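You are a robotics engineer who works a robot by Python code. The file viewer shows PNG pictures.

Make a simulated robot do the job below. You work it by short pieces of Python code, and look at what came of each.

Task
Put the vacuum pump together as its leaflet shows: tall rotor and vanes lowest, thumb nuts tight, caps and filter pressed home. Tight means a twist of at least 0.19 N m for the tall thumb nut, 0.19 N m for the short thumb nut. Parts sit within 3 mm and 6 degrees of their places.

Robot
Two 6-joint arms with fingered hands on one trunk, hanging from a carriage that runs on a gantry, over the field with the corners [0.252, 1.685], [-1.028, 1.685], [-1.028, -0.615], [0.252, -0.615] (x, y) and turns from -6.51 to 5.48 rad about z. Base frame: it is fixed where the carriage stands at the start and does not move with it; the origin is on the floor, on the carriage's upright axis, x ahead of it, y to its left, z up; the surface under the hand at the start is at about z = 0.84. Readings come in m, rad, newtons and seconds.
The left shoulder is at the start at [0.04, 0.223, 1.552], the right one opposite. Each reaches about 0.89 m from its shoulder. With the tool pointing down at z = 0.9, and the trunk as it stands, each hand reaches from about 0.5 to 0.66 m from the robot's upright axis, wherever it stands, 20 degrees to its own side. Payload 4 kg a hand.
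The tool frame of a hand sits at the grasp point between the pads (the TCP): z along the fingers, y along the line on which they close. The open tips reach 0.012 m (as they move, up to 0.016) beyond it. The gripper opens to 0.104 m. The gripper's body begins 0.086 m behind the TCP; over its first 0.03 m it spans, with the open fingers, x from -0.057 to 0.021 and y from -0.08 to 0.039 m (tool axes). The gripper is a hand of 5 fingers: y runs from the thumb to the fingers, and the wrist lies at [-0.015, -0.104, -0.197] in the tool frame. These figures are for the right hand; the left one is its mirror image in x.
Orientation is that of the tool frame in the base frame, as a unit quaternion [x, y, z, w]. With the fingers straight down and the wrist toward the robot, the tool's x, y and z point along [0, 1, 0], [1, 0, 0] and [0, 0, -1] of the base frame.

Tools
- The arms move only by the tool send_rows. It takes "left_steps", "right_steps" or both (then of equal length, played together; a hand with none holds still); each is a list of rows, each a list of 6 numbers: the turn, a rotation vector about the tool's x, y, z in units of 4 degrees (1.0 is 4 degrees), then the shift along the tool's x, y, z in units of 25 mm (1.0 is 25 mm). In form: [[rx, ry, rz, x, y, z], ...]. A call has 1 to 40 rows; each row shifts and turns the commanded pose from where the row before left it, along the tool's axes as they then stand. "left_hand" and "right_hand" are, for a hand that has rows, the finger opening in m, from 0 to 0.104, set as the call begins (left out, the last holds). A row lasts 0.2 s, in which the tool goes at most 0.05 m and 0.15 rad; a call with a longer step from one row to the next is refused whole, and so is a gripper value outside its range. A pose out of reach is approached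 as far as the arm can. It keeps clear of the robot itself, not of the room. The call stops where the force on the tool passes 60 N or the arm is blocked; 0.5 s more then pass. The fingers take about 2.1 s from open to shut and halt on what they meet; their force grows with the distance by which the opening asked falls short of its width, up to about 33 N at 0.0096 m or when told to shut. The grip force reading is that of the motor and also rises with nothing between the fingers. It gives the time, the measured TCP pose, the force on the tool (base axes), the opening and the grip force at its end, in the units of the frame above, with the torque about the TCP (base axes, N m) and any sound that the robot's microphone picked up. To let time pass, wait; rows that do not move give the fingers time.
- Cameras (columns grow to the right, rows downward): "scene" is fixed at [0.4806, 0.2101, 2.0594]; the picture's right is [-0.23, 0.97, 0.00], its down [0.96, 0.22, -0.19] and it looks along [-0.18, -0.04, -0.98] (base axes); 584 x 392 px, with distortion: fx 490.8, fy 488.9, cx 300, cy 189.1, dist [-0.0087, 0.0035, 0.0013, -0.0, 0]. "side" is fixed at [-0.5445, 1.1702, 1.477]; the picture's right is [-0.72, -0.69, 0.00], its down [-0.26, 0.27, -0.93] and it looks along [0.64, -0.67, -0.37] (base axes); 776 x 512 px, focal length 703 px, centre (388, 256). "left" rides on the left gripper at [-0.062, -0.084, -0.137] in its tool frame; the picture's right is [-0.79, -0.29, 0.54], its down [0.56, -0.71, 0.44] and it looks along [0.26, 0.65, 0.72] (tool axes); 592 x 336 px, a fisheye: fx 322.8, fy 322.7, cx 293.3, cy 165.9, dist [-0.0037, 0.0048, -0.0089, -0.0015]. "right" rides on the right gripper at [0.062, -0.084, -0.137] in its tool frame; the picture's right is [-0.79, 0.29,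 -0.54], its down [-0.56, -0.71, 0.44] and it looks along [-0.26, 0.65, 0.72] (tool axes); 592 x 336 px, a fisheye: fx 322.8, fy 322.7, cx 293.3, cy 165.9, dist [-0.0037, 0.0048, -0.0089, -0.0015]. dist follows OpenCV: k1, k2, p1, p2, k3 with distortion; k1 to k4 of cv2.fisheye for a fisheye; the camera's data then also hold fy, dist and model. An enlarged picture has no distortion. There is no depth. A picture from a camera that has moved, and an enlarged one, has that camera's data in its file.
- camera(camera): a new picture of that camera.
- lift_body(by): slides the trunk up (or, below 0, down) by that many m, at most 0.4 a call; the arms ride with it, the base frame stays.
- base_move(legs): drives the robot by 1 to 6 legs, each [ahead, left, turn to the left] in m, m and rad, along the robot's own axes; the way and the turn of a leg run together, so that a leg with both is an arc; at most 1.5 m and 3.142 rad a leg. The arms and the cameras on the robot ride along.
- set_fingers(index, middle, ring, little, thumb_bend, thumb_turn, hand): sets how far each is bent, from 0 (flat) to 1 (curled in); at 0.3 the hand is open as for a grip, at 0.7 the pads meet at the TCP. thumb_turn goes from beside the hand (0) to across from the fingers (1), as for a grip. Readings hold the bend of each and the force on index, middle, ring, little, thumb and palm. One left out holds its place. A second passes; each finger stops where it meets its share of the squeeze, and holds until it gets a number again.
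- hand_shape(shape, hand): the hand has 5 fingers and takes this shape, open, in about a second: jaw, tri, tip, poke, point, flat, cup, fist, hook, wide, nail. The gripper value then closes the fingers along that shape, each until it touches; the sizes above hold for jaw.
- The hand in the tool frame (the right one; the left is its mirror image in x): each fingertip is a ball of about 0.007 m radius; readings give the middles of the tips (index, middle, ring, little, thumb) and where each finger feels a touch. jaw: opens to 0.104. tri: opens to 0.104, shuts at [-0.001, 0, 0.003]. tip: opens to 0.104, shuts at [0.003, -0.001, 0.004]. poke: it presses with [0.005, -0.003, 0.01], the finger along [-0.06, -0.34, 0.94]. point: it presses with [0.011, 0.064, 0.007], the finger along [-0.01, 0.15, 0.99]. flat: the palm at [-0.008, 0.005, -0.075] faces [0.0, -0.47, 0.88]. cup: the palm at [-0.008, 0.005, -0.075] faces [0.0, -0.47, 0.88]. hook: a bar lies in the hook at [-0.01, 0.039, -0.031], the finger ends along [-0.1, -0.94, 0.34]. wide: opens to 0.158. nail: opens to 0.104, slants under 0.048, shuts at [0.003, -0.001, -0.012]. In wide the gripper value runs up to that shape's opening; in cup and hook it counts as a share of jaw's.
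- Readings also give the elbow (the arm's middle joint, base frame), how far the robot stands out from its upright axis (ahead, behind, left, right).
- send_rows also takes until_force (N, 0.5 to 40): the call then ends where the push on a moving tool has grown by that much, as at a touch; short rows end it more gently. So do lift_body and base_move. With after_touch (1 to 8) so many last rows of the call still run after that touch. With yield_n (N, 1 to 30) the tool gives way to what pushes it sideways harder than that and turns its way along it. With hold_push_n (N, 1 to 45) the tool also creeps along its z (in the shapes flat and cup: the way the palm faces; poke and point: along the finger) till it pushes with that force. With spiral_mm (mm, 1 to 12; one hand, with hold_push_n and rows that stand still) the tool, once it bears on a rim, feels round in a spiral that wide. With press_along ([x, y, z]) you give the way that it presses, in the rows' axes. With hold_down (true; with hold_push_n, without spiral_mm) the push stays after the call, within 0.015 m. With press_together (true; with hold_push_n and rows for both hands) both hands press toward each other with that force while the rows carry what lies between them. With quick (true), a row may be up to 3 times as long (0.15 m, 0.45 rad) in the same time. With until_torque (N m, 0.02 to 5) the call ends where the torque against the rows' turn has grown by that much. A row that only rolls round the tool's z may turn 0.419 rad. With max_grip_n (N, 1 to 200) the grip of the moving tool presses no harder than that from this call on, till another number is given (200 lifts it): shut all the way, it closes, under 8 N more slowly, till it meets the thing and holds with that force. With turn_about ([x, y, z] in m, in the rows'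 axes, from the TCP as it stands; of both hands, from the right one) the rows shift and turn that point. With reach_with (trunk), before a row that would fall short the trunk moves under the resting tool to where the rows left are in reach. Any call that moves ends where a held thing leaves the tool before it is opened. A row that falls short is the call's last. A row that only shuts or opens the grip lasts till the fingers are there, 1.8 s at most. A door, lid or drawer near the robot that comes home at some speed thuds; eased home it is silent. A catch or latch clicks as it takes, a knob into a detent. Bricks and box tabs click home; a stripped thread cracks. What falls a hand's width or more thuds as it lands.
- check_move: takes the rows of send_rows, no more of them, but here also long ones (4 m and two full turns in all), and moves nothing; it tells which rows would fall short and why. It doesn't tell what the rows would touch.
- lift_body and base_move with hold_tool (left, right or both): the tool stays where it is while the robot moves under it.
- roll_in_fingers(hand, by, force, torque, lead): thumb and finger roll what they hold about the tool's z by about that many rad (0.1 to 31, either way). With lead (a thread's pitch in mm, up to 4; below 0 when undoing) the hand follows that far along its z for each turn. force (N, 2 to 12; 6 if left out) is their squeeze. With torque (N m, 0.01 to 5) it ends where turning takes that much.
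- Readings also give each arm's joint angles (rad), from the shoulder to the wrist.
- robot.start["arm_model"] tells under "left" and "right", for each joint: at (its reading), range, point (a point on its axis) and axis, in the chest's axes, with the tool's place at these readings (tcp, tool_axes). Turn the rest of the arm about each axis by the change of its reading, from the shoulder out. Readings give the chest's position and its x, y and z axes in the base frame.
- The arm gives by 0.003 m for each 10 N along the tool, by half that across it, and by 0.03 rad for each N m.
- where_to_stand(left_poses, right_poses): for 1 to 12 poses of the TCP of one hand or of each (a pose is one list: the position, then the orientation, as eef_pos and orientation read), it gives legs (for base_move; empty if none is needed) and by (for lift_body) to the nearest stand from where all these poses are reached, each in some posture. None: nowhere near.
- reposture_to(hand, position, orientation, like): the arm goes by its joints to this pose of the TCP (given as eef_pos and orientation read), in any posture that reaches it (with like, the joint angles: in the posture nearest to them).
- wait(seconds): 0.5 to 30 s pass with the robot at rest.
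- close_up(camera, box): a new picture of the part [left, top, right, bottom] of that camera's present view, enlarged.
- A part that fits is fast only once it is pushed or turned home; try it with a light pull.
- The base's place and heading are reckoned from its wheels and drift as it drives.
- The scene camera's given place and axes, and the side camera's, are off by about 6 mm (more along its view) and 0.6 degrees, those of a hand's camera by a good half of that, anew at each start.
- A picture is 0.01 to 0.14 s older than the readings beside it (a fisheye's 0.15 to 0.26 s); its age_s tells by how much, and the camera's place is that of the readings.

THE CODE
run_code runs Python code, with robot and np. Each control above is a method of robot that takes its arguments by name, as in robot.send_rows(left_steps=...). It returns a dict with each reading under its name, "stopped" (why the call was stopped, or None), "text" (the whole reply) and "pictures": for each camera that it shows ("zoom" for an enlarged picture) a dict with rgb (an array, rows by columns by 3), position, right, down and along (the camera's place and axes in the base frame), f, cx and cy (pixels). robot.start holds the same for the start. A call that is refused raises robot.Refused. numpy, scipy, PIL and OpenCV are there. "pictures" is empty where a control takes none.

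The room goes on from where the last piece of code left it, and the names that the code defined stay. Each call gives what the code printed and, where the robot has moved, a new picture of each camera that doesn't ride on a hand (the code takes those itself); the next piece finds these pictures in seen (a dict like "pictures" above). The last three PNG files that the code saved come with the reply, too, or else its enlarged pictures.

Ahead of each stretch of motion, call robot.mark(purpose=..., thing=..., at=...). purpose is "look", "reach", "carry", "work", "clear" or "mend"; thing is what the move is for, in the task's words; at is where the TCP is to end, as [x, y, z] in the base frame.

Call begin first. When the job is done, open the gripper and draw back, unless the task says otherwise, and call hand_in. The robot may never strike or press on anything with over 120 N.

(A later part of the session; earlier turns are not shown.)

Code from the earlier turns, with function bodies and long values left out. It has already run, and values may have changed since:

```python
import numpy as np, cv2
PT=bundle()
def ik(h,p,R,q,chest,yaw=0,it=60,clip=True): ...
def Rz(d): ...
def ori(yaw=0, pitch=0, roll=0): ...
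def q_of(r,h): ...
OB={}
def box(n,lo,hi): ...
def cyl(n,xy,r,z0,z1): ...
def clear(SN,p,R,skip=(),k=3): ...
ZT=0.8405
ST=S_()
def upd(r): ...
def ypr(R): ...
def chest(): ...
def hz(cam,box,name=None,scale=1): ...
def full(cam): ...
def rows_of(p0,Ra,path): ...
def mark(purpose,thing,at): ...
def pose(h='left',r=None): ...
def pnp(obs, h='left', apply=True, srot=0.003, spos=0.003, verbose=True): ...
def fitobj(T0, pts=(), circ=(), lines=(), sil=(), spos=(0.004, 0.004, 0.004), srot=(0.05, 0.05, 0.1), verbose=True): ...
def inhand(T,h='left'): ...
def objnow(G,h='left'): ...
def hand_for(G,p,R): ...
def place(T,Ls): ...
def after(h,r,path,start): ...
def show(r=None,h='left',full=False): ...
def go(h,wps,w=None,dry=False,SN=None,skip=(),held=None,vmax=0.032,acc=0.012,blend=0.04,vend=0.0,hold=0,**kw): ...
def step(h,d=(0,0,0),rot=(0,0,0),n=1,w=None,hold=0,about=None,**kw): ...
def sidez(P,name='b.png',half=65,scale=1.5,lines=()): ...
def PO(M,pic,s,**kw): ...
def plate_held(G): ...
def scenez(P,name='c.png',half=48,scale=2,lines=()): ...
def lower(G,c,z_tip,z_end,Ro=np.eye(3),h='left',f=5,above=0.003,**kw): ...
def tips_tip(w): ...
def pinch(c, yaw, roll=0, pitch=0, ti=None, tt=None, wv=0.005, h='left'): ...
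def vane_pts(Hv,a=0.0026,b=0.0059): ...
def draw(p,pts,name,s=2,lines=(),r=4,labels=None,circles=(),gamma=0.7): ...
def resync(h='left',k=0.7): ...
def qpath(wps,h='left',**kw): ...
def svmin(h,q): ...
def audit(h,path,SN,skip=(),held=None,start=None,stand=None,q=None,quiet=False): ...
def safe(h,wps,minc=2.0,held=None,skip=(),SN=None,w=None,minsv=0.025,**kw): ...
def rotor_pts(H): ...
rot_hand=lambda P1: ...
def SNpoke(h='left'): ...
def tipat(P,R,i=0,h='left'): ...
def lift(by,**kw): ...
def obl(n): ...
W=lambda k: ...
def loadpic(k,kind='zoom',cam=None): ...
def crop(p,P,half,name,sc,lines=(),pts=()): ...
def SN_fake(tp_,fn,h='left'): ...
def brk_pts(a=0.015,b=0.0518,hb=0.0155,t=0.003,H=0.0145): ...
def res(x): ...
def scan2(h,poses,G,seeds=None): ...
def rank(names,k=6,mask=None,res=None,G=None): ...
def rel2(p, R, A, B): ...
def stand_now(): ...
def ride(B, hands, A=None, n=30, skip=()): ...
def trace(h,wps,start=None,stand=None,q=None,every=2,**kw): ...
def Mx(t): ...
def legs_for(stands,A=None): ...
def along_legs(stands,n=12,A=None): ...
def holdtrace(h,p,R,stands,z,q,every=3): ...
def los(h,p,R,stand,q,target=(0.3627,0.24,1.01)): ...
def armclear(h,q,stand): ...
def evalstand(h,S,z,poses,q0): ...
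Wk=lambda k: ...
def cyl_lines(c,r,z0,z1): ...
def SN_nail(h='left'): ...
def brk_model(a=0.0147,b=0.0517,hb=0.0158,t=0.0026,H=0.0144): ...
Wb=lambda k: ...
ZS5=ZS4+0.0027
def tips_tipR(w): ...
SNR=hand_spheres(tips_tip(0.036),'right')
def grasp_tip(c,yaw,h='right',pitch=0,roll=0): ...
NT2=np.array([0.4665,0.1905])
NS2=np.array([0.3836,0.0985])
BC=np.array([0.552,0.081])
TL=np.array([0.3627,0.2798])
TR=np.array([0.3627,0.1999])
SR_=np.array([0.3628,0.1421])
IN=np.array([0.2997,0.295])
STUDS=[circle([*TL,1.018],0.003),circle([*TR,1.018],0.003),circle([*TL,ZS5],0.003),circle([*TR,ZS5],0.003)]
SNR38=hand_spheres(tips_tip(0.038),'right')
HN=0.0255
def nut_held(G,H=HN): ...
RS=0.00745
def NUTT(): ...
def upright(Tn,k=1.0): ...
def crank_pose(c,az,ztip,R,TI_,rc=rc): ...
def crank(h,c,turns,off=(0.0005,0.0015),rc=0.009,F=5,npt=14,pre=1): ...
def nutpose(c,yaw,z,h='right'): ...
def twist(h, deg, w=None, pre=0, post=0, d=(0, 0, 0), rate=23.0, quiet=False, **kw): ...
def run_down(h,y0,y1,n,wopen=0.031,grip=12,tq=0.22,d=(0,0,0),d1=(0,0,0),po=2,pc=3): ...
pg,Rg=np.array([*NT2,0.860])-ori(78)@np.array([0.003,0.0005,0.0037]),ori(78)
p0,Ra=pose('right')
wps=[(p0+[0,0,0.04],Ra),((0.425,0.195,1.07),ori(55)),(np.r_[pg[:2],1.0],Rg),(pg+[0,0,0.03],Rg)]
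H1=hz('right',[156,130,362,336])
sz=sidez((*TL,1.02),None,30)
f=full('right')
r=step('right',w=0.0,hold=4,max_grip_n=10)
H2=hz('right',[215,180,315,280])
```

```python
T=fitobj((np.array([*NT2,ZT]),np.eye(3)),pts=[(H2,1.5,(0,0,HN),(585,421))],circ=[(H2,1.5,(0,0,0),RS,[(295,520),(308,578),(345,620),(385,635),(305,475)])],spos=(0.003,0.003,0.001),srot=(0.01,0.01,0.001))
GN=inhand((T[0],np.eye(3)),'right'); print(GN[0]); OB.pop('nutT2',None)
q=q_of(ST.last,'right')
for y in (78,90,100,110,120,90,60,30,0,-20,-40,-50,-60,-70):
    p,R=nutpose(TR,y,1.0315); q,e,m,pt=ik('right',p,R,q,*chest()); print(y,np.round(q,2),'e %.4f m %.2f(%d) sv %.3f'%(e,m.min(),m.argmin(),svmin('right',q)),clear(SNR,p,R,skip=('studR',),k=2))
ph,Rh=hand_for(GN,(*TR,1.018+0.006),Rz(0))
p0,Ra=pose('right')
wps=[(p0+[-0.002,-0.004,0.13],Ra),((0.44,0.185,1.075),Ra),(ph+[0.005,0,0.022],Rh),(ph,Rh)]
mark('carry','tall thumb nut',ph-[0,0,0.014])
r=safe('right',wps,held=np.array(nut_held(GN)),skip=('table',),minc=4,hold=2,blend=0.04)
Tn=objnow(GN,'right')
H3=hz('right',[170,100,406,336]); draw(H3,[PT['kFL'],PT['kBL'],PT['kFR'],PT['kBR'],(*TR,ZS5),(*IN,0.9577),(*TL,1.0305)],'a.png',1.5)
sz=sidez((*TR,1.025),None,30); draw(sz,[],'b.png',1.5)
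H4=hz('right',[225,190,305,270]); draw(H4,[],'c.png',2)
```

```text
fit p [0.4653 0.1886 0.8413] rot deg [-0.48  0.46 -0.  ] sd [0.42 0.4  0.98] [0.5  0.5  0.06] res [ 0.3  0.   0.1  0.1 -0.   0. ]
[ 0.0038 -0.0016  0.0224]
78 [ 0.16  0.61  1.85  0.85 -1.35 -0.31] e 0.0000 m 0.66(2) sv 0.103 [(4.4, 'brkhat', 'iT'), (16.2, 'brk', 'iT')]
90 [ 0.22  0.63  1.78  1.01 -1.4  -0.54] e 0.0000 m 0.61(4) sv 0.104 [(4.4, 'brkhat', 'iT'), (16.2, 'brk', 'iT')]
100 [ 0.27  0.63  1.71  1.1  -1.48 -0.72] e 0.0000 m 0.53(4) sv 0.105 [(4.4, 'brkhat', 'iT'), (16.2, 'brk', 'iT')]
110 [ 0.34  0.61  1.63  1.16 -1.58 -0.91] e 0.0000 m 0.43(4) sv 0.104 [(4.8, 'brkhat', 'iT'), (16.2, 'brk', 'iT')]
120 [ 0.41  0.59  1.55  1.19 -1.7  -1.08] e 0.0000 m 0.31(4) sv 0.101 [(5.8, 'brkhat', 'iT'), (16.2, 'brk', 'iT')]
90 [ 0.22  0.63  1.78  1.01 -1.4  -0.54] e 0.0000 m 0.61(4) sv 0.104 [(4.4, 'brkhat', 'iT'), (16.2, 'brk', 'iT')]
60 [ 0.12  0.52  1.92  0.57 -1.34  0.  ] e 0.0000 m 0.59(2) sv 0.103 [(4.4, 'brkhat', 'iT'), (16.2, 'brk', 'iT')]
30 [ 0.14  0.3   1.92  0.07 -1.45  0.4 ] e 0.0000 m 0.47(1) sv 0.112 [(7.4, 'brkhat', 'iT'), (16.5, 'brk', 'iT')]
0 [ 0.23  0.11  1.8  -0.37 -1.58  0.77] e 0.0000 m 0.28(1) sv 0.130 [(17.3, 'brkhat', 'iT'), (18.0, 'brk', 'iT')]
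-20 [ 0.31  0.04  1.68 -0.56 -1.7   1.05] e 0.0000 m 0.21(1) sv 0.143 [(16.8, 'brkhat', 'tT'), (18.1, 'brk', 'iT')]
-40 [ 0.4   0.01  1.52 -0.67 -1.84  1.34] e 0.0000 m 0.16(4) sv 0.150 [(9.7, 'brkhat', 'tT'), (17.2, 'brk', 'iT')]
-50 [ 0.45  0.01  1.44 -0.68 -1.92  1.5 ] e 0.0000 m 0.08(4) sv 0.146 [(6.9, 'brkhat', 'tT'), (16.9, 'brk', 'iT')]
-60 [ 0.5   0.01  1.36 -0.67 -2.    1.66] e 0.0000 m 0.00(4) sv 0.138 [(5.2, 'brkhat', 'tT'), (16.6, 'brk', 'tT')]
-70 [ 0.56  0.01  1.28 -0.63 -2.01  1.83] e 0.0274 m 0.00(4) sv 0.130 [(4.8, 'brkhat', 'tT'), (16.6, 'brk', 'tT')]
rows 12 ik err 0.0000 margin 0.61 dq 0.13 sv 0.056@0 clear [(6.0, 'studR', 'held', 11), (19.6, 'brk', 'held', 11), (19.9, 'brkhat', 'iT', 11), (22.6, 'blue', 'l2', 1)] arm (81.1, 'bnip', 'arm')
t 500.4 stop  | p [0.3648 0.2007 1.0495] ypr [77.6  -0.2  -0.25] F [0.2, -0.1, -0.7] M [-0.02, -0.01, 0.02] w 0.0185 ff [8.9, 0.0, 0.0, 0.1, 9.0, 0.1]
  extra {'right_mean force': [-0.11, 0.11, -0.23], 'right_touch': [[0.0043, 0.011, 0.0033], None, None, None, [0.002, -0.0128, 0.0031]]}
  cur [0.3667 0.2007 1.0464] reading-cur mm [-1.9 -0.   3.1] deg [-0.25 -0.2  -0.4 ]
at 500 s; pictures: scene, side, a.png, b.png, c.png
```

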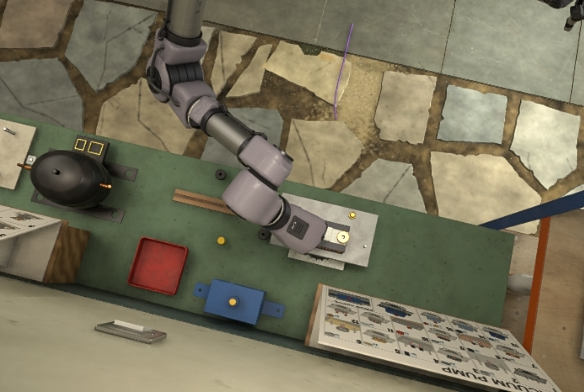

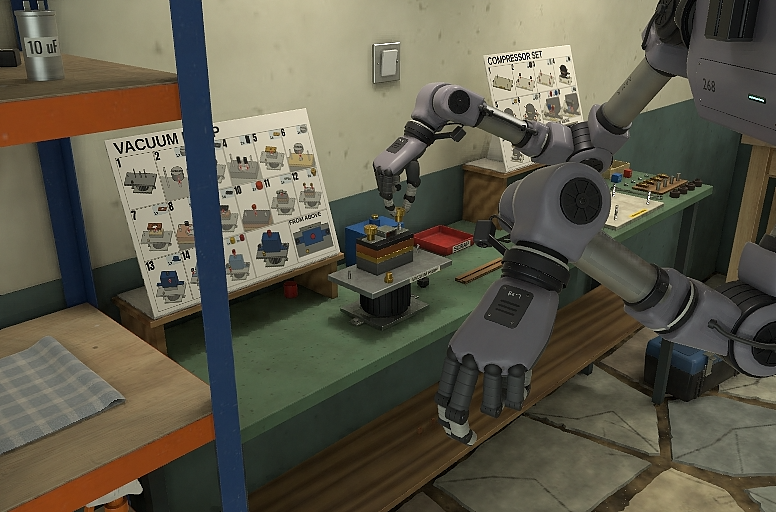

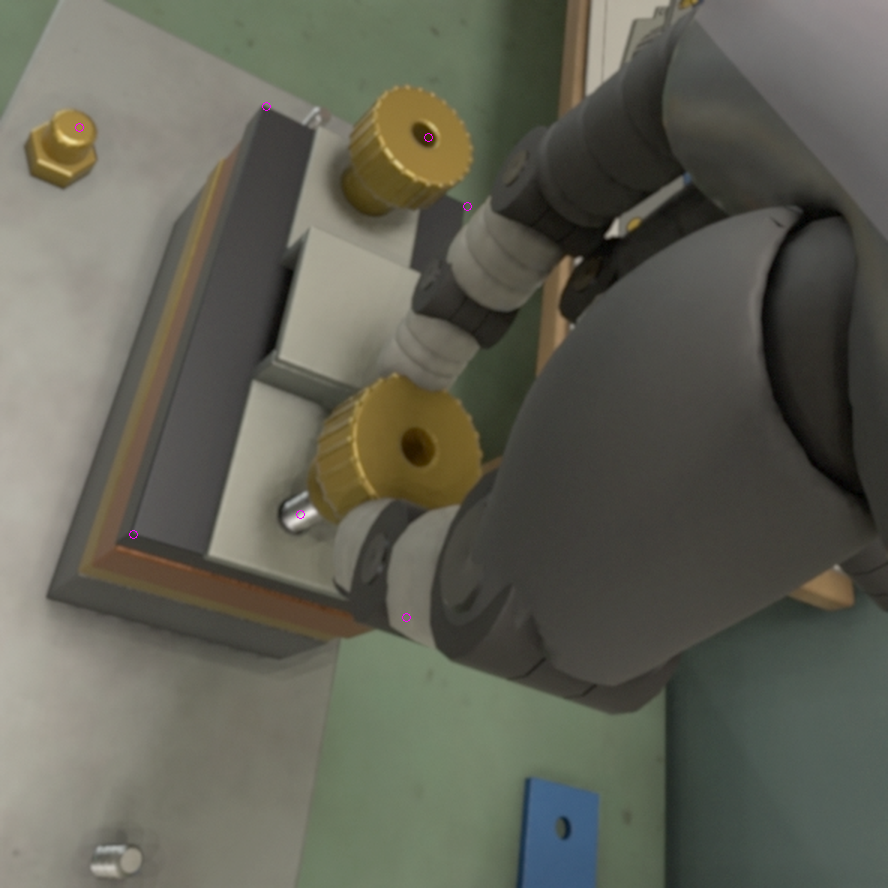

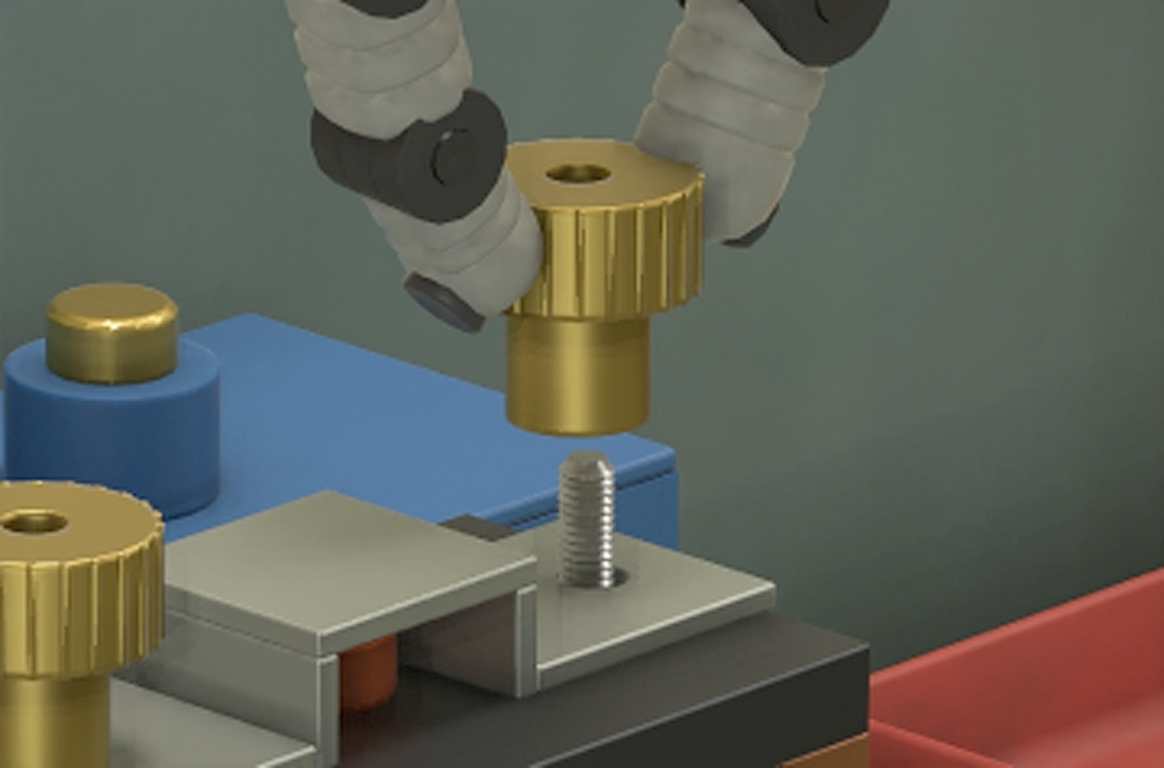

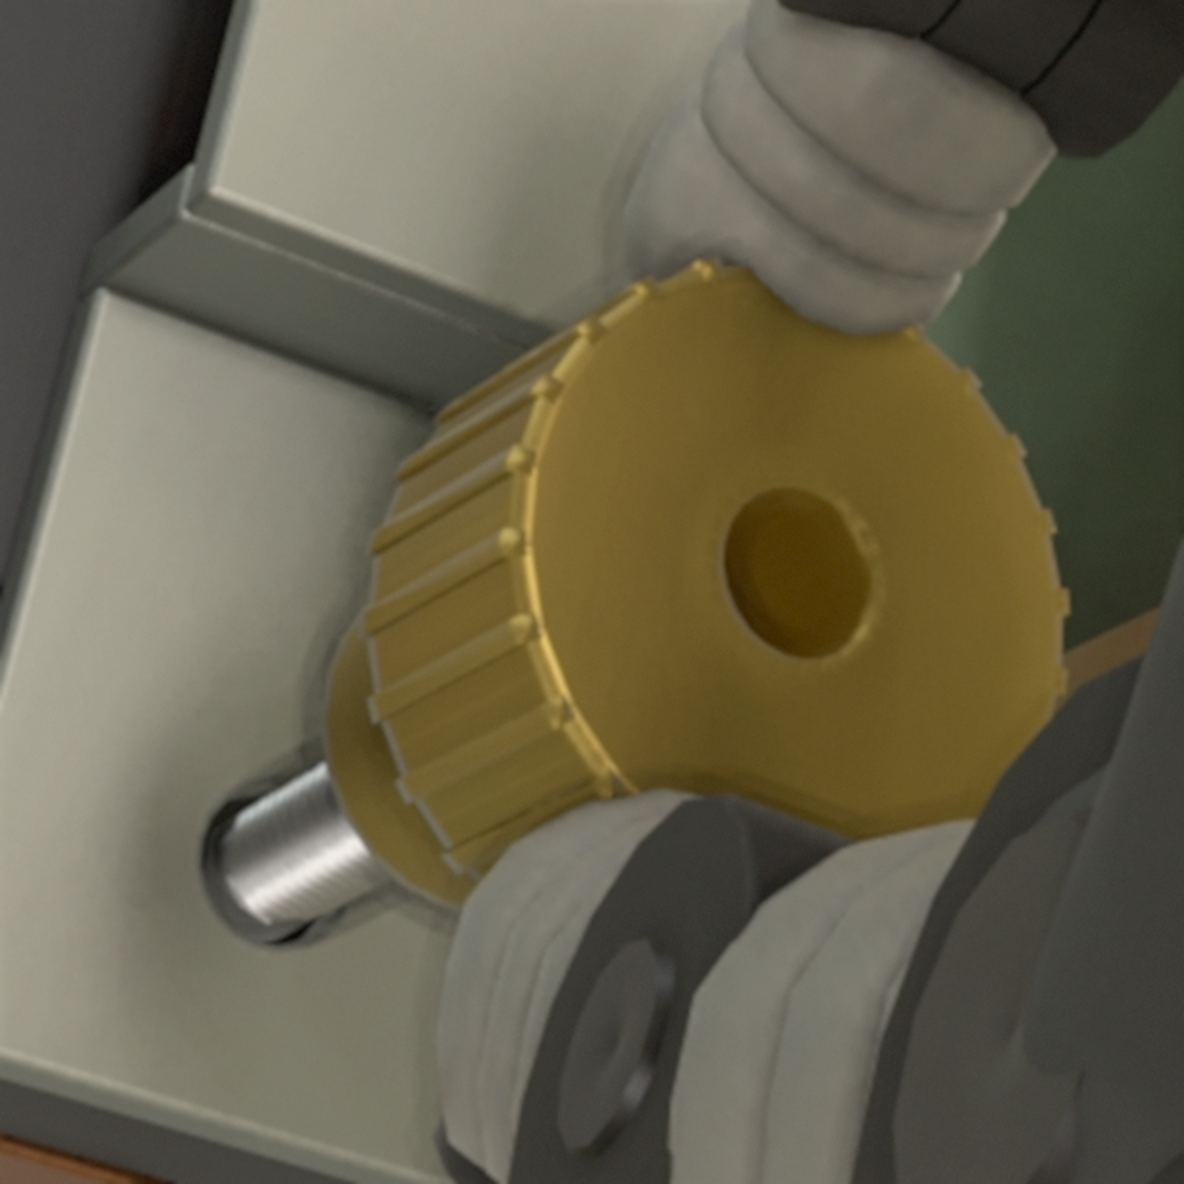

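```python
pnp([(H3,1.5,{'kFL':(264,107),'kBL':(464,203),'kFR':(130,535),(*TL,1.0307):(425,134),(*IN,0.9577):(74,127),(*SR_,0.9567):(130,860)}),(H4,2,{(*TR,ZS5):(280,861)})],h='right',spos=0.0015,srot=0.003)
HN=0.0258
Tn=fitobj(objnow(GN,'right'),pts=[(H4,2,(0,0,HN),(802,571)),(sz,1.5,(0,0,HN),(579,173))],
  circ=[(H4,2,(0,0,0),RS,[(326,730),(341,800),(400,880),(455,903),(345,642)]),(sz,1.5,(0,0,0),RS,[(578,437),(535,432),(620,433)])],
  sil=[(sz,1.5,(0,0,0),RS,[(507,330),(506,410),(650,330),(650,410)])],spos=(0.003,0.003,0.003),srot=(0.08,0.08,0.001))
print('axis',Tn[1][:,2],'tilt',np.degrees(np.arccos(Tn[1][2,2])),'bottom-stud mm',1000*(Tn[0]-[*TR,1.018]))
draw(H4,[],'a.png',2,lines=place(Tn,NUTT())+STUDS); draw(sz,[],'b.png',1.5,lines=place(Tn,NUTT())+STUDS)
```

```text
pnp shift mm [ 0.77  0.11 -0.12] deg [ 0.02  0.05 -0.21] vs reading [ 2.7  0.1 -3.2] [0.27 0.25 0.19] [('kFL', 0.49), ('kBL', 0.46), ('kFR', 0.08), ((np.float64(0.3627), np.float64(0.2798), 1.0307), 0.21), ((np.float64(0.2997), np.float64(0.295), 0.9577), 0.33), ((np.float64(0.3628), np.float64(0.1421), 0.9567), 0.12), ((np.float64(0.3627), np.float64(0.1999), 1.0045), 0.31)]
fit p [0.3631 0.2008 1.0226] rot deg [ 0.61  0.84 -0.21] sd [0.15 0.16 0.11] [0.56 0.56 0.06] res [ 0.2  0.1 -0.1 -0.1 -0.  -0.2 -0.1  0.1  0.1  0.1 -0.2 -0.1 -0.   0. ]
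axis [ 0.0146 -0.0106  0.9998] tilt 1.0350745757144644 bottom-stud mm [0.4397 0.8958 4.602 ]
at 500 s; pictures: a.png, b.png
```

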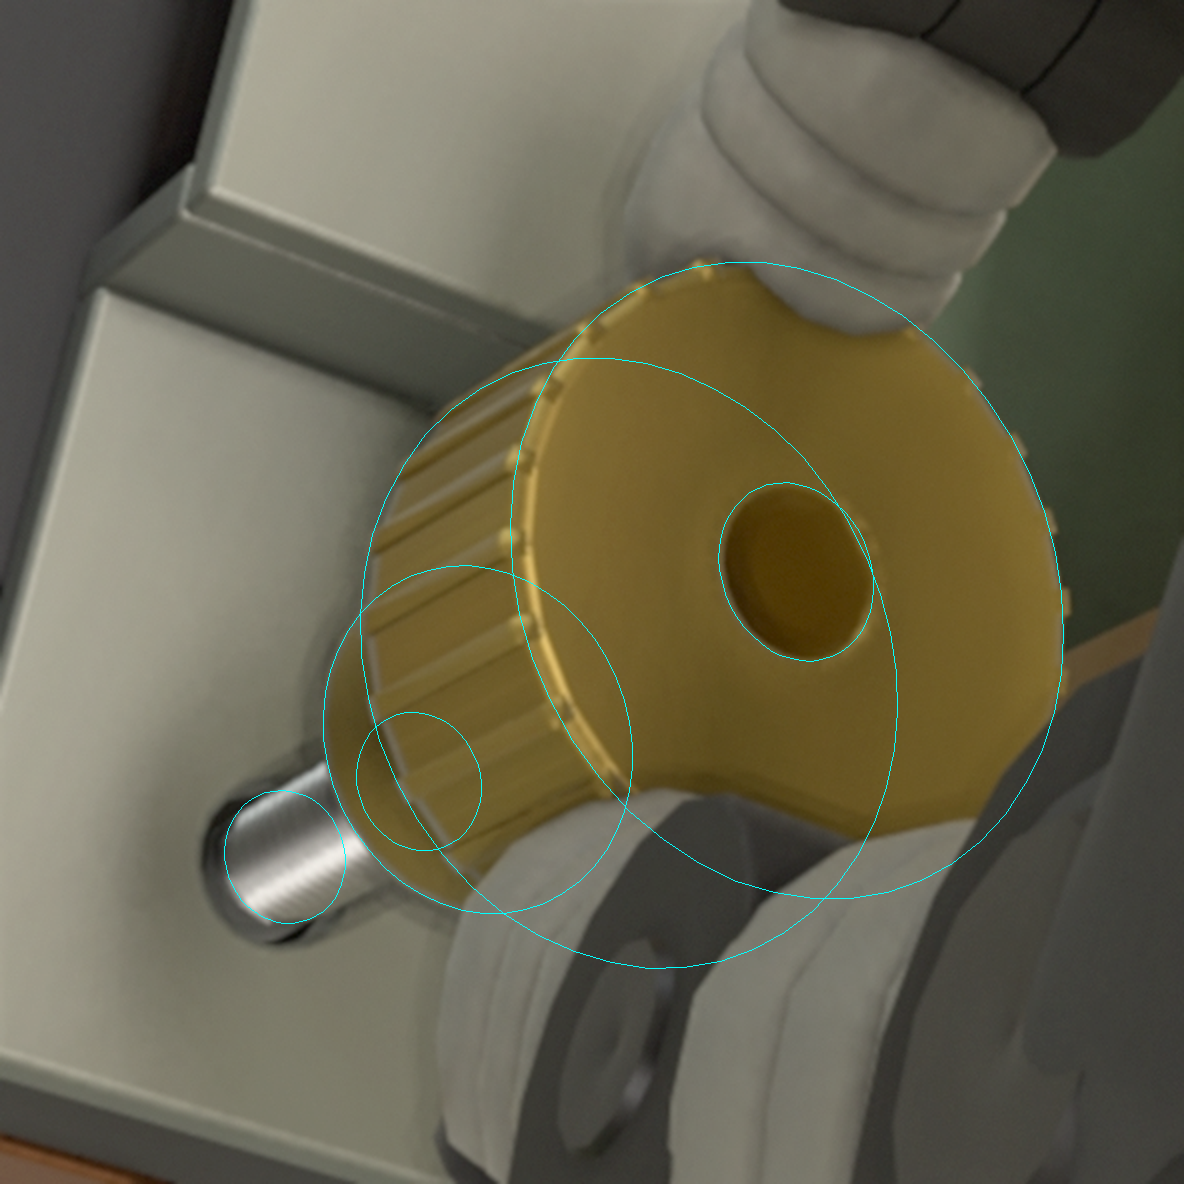

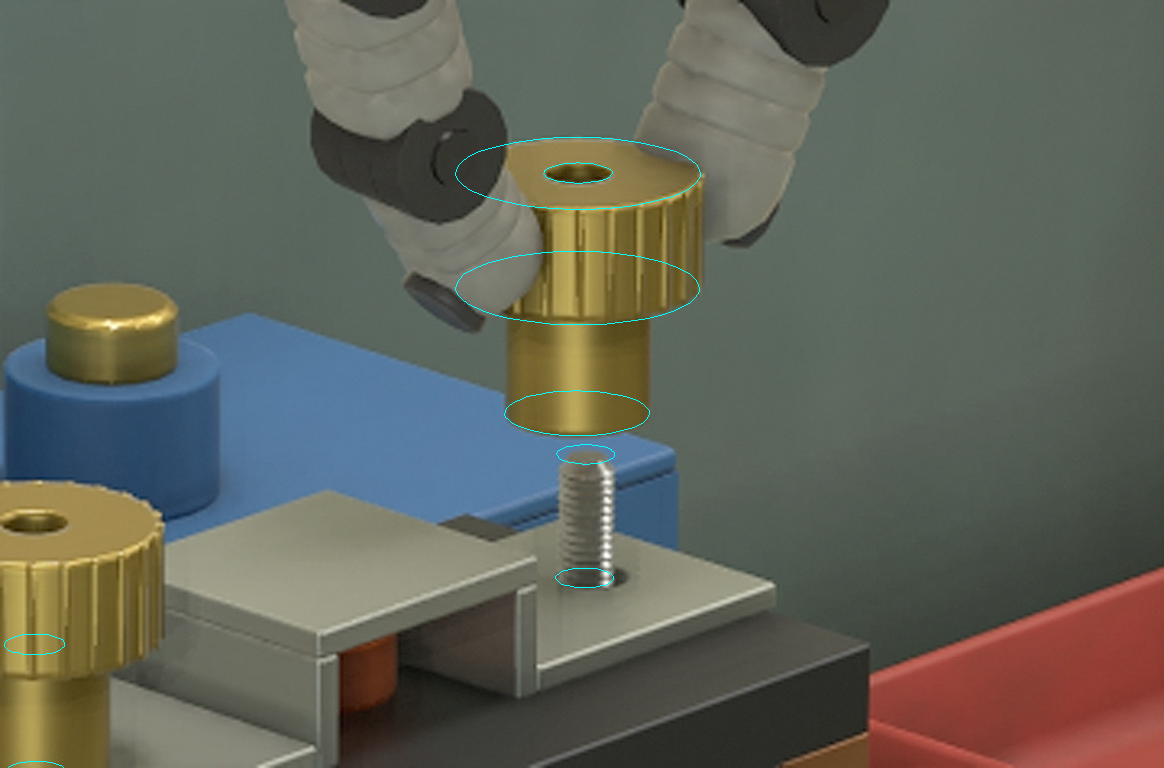

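```python
GN=inhand(Tn,'right'); tg=np.array([*TR,1.018])+[-0.0002,-0.0002,0]
path=[hand_for(GN,tg+[0,0,dz],Tn[1]) for dz in (0.0035,0.002,0.0005,-0.001,-0.003,-0.005,-0.0065,-0.0077,-0.0088,-0.0098,-0.0108,-0.0118,-0.0128)]
st=pose('right'); r=upd(robot.send_rows(right_steps=rows_of(*st,path),until_force=2.5)); after('right',r,path,st); show(r,'right',True)
print(objnow(GN,'right')[0])
sz=sidez((*TR,1.02),None,30); draw(sz,[],'b.png',1.5,lines=place((np.array([*TR,ZS5]),np.eye(3)),NUTT()))
```

```text
t 503.5 stop stopped in row 13 (right hand): the force on the tool changed by as much as was asked; the commanded pose now lies on the row's line, as far along as  | p [0.365 0.2   1.036] ypr [77.71 -0.1  -0.13] F [0.5, -0.1, 0.4] M [-0.01, 0.01, 0.03] w 0.019 ff [9.7, 0.0, 0.1, 0.1, 9.8, 0.0]
  extra {'right_touch': [[0.0058, 0.0113, 0.004], None, None, None, [0.0017, -0.0125, 0.0031]]}
  cur [0.3669 0.1997 1.036 ] reading-cur mm [-1.9  0.3  0. ] deg [-0.14 -0.15 -0.07]
t 503.5 stop stopped in row 13 (right hand): the force on the tool changed by as much as was asked; the commanded pose now lies on the row's line, as far along as  | p [0.365 0.2   1.036] ypr [77.71 -0.1  -0.13] F [0.5, -0.1, 0.4] M [-0.01, 0.01, 0.03] w 0.019 ff [9.7, 0.0, 0.1, 0.1, 9.8, 0.0]
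  tips [[0.0073, 0.0146, 0.0043], [-0.0102, -0.0022, -0.0594], [-0.0269, -0.0041, -0.065], [-0.0427, -0.0068, -0.0712], [0.0, -0.0184, 0.0028]] bend [0.64, 1.0, 1.0, 1.0, 0.62, 1.0] q [0.162, 0.606, 0.0, 1.866, 0.845, -1.354, -0.297] chest [-0.2562, 0.0619, 1.4186]
  extra {'right_touch': [[0.0058, 0.0113, 0.004], None, None, None, [0.0017, -0.0125, 0.0031]]}
[0.3625 0.1997 1.0123]
at 503 s; pictures: scene, side, b.png
```

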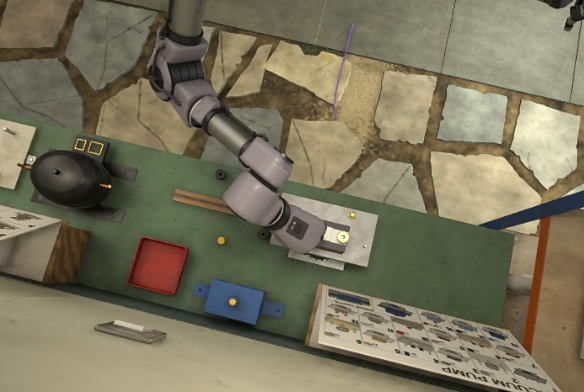

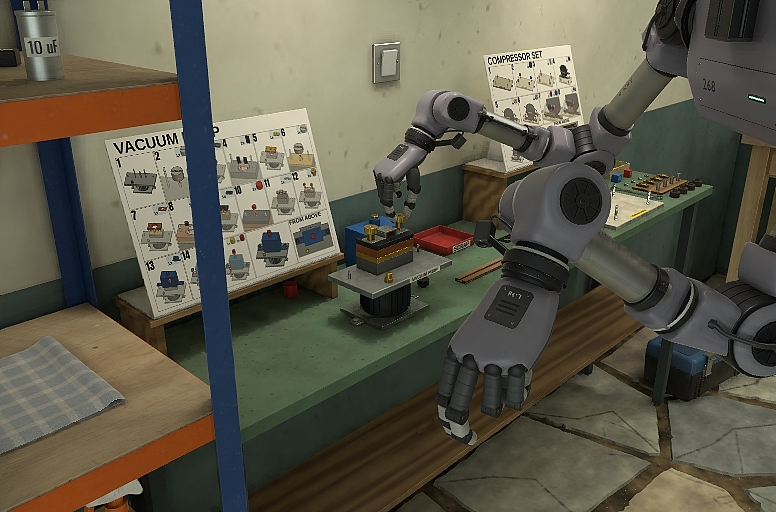

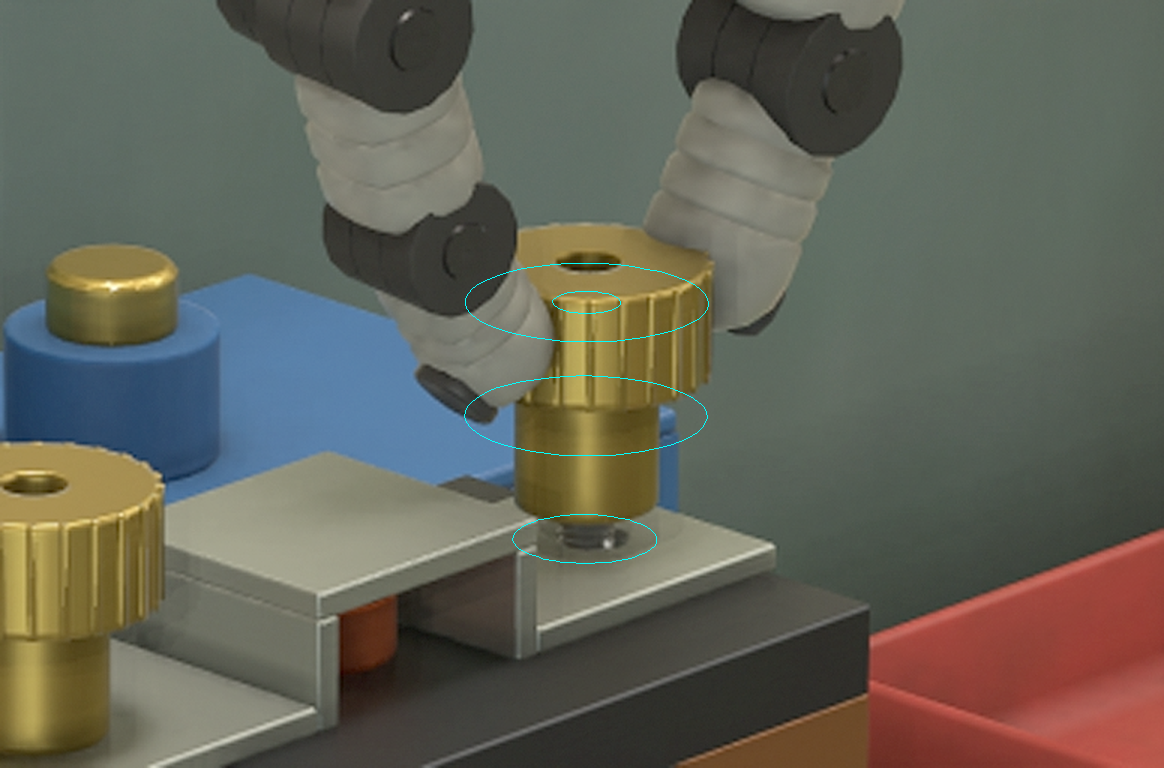

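```python
print(GN[0]); AX=np.array([0.0035,-0.0006,0.0])
p0,Ra=pose('right'); ST.cur['right']=(np.r_[p0[:2],1.0328],Ra)
mark('work','tall thumb nut',np.r_[TR,1.031])
r=twist('right',112,pre=1,d=(0,0,-0.0008),until_torque=0.22)
r=run_down('right',112,-35,2,d=(0,0,0))
sz=sidez((*TR,1.02),None,30); draw(sz,[],'b.png',1.5,lines=place((np.array([*TR,ZS5]),np.eye(3)),NUTT()))
show(r,'right',True)
```

```text
[ 0.0042 -0.001   0.0237]
t 505.1 yaw -34.7 F [ 4.5  3.4 -1.4] Mz -0.01 (-0.001) w 0.0193 ff 11.2 7.9 d [-1.5  1.1  3.1]  {}
t 511.8 yaw -35.5 F [2.6 2.6 0.3] Mz 0.03 (0.034) w 0.017 ff 13.4 12.2 d [-0.5  0.9  2.2]  {}
t 518.2 yaw -35.3 F [1.6 1.6 0.1] Mz 0.01 (0.013) w 0.0188 ff 11.9 11.8 d [-2.4  0.9  3.5]  {}
t 518.2 stop  | p [0.3594 0.1976 1.0355] ypr [-35.33   0.57   0.09] F [1.6, 1.6, 0.1] M [0.01, 0.01, 0.01] w 0.0188 ff [11.9, 0.0, 0.1, 0.0, 11.8, 0.1]
  tips [[0.007, 0.0163, 0.0038], [-0.0104, -0.0027, -0.0594], [-0.0274, -0.0043, -0.0648], [-0.0431, -0.0066, -0.0706], [0.0, -0.0161, 0.0033]] bend [0.64, 1.0, 1.0, 1.0, 0.64, 1.0] q [0.37, 0.01, 0.0, 1.574, -0.661, -1.808, 1.271] chest [-0.2562, 0.0621, 1.4186]
  extra {'right_touch': [[0.0068, 0.0121, 0.0044], None, None, None, [0.0009, -0.0108, 0.0029]]}
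at 518 s; pictures: scene, side, b.png
```

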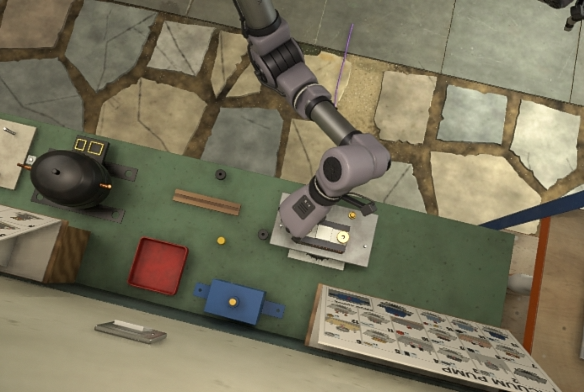

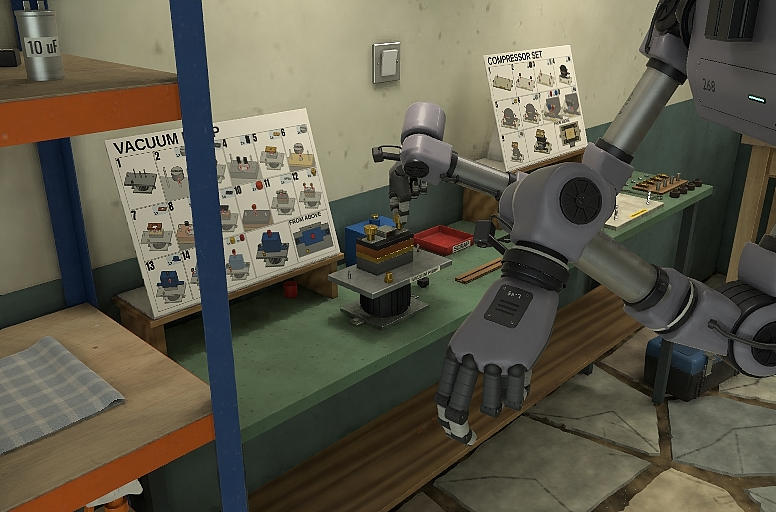

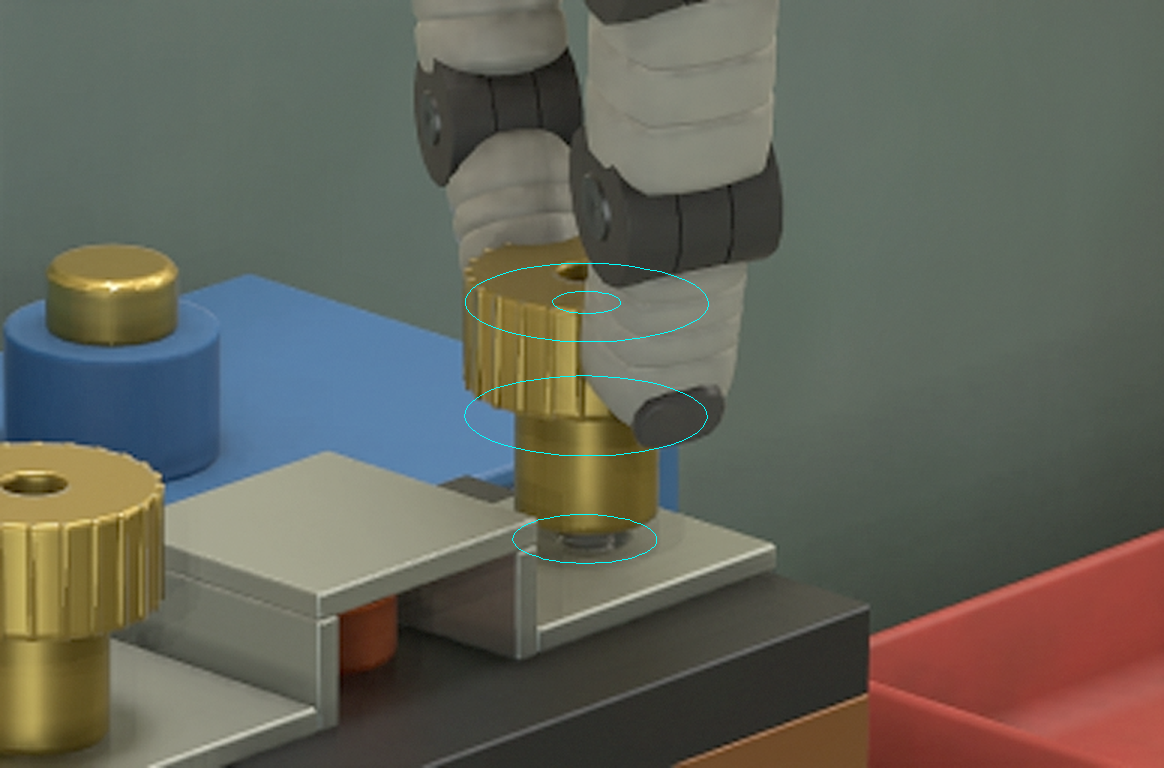

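```python
r=run_down('right',112,-35,7,d=(0,0,-0.0002),d1=(0.0005,0.0005,0))
sz=sidez((*TR,1.02),None,30); draw(sz,[],'b.png',1.5,lines=place((np.array([*TR,ZS5]),np.eye(3)),NUTT()))
show(r,'right',True)
```

```text
t 524.4 yaw -35.2 F [ 2.3 -0.3  0.2] Mz 0.01 (0.018) w 0.0164 ff 12.0 10.3 d [-1.7  0.9  2.6]  {}
t 530.8 yaw -35.2 F [ 1.3  1.  -0.1] Mz 0.03 (0.033) w 0.0185 ff 11.7 10.1 d [-2.2 -0.4  2.2]  {}
t 536.9 yaw -35.0 F [1.7 0.2 0.4] Mz -0.01 (-0.005) w 0.0206 ff 11.5 10.1 d [-0.8 -1.3  3. ]  {}
t 543.2 yaw -35.0 F [ 0.9 -1.7 -0.8] Mz 0.01 (0.015) w 0.0204 ff 11.1 9.9 d [-0.4  0.1  2.3]  {}
t 549.4 yaw -35.1 F [ 2.3  1.  -0.3] Mz 0.04 (0.046) w 0.0211 ff 11.0 10.0 d [-1.1 -0.5  3. ]  {}
t 555.8 yaw -35.1 F [-0.1  0.2  0. ] Mz 0.03 (0.029) w 0.0185 ff 11.7 10.9 d [-1.5 -0.9  2.3]  {}
t 562.2 yaw -35.5 F [ 1.3 -2.   0.5] Mz 0.00 (0.007) w 0.0177 ff 11.8 9.6 d [-0.7 -0.8  2.2]  {}
t 562.2 stop  | p [0.3616 0.1964 1.0328] ypr [-35.49   0.47   0.4 ] F [1.3, -2.0, 0.5] M [0.03, -0.02, 0.0] w 0.0177 ff [11.8, 0.0, 0.1, 0.0, 9.6, 0.1]
  tips [[0.0073, 0.014, 0.0044], [-0.0095, -0.0017, -0.0579], [-0.0278, -0.0033, -0.0656], [-0.0429, -0.0071, -0.071], [0.0008, -0.0185, 0.0022]] bend [0.64, 1.0, 1.0, 1.0, 0.61, 1.0] q [0.368, 0.014, 0.0, 1.573, -0.654, -1.803, 1.276] chest [-0.2561, 0.0617, 1.4186]
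  extra {'right_touch': [[0.0058, 0.0097, 0.0038], None, None, None, [0.0, -0.0119, 0.0017]]}
at 562 s; pictures: scene, side, b.png
```

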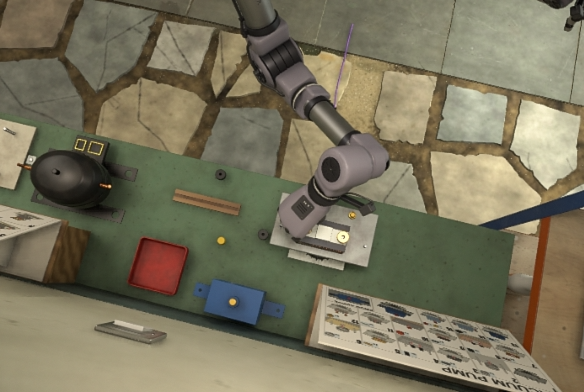

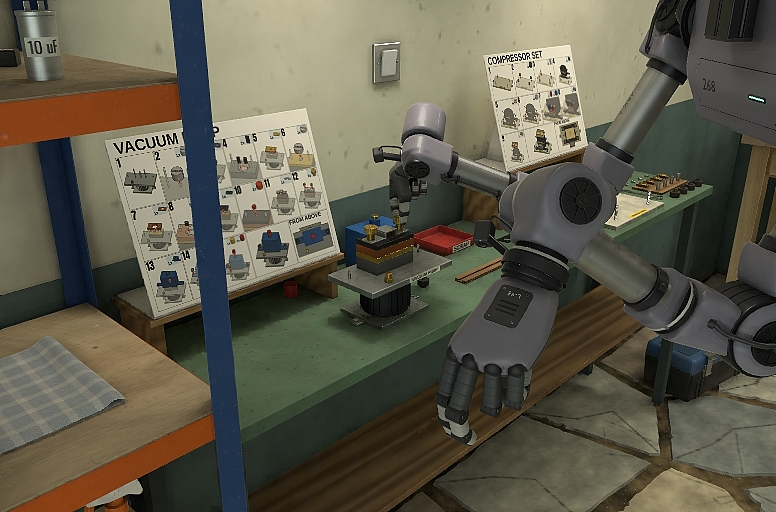

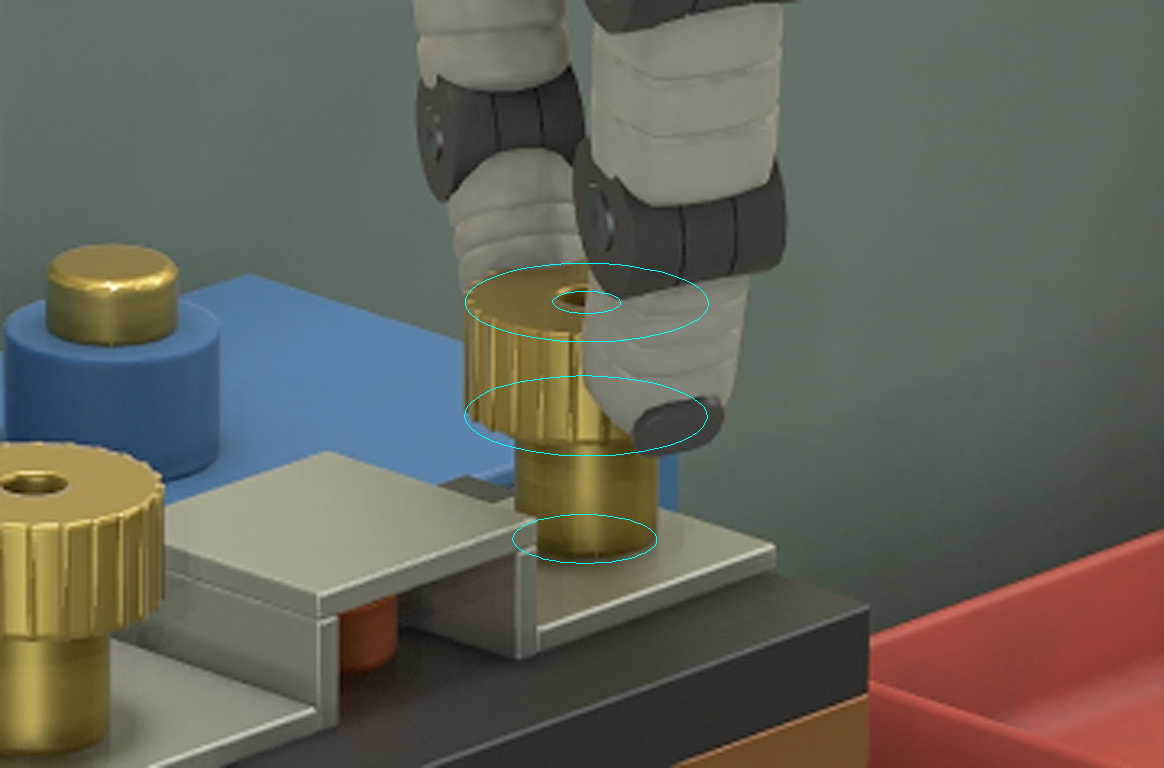

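```python
def tighten(h,y0,y1,n=3,tq=0.28,grip=22,wopen=0.031,d=(0,0,0),rate=11):
    for i in range(n):
        r=twist(h,ypr(pose(h)[1])[0]-y0,w=wopen,pre=2,d=d if i==0 else (0,0,0),quiet=True)
        assert not r['stopped']
        r=twist(h,y0-y1,w=0.0,pre=4,rate=rate,max_grip_n=grip,until_torque=tq)
        if r['stopped'] or r[h+'_moment'][2]>tq-0.02: break
    return r
r=tighten('right',112,-35,n=2,d=(0,0,-0.0003)); show(r,'right',True)
sz=sidez((*TR,1.02),None,30); draw(sz,[],'b.png',1.5,lines=place((np.array([*TR,ZS5]),np.eye(3)),NUTT()))
sz=sidez((*TL,1.02),None,30); draw(sz,[],'a.png',1.5,lines=place((np.array([*TL,ZS5]),np.eye(3)),NUTT()))
```

```text
t 570.0 yaw -35.5 F [ 0.8 -1.7  0.5] Mz 0.01 (0.015) w 0.0183 ff 20.4 18.9 d [-3.   0.1  1.7]  {}
t 578.4 yaw -13.6 F [-0.6 -1.  -0.6] Mz 0.28 (0.278) w 0.0163 ff 24.8 24.8 d [-2.   0.3  3.9] stopped in row 17 (right hand): the torque grew by the amount asked; the commanded pose is now the measured on {}
t 578.4 stop stopped in row 17 (right hand): the torque grew by the amount asked; the commanded pose is now the measured one | p [0.3616 0.1971 1.0342] ypr [-13.65   0.44   0.38] F [-0.6, -1.0, -0.6] M [0.01, 0.0, 0.28] w 0.0163 ff [24.8, 0.1, 0.1, 0.0, 24.8, 0.1]
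  tips [[0.0068, 0.0143, 0.0041], [-0.0105, -0.0033, -0.0582], [-0.0275, -0.0031, -0.0661], [-0.0428, -0.0069, -0.0697], [-0.0013, -0.0157, 0.0031]] bend [0.65, 1.0, 1.0, 1.0, 0.62, 1.0] q [0.274, 0.058, 0.0, 1.726, -0.515, -1.651, 0.962] chest [-0.2562, 0.0619, 1.4186]
  extra {'right_touch': [[0.0051, 0.0103, 0.0037], None, None, None, [-0.0002, -0.0122, 0.0024]]}
at 578 s; pictures: scene, side, b.png, a.png
```

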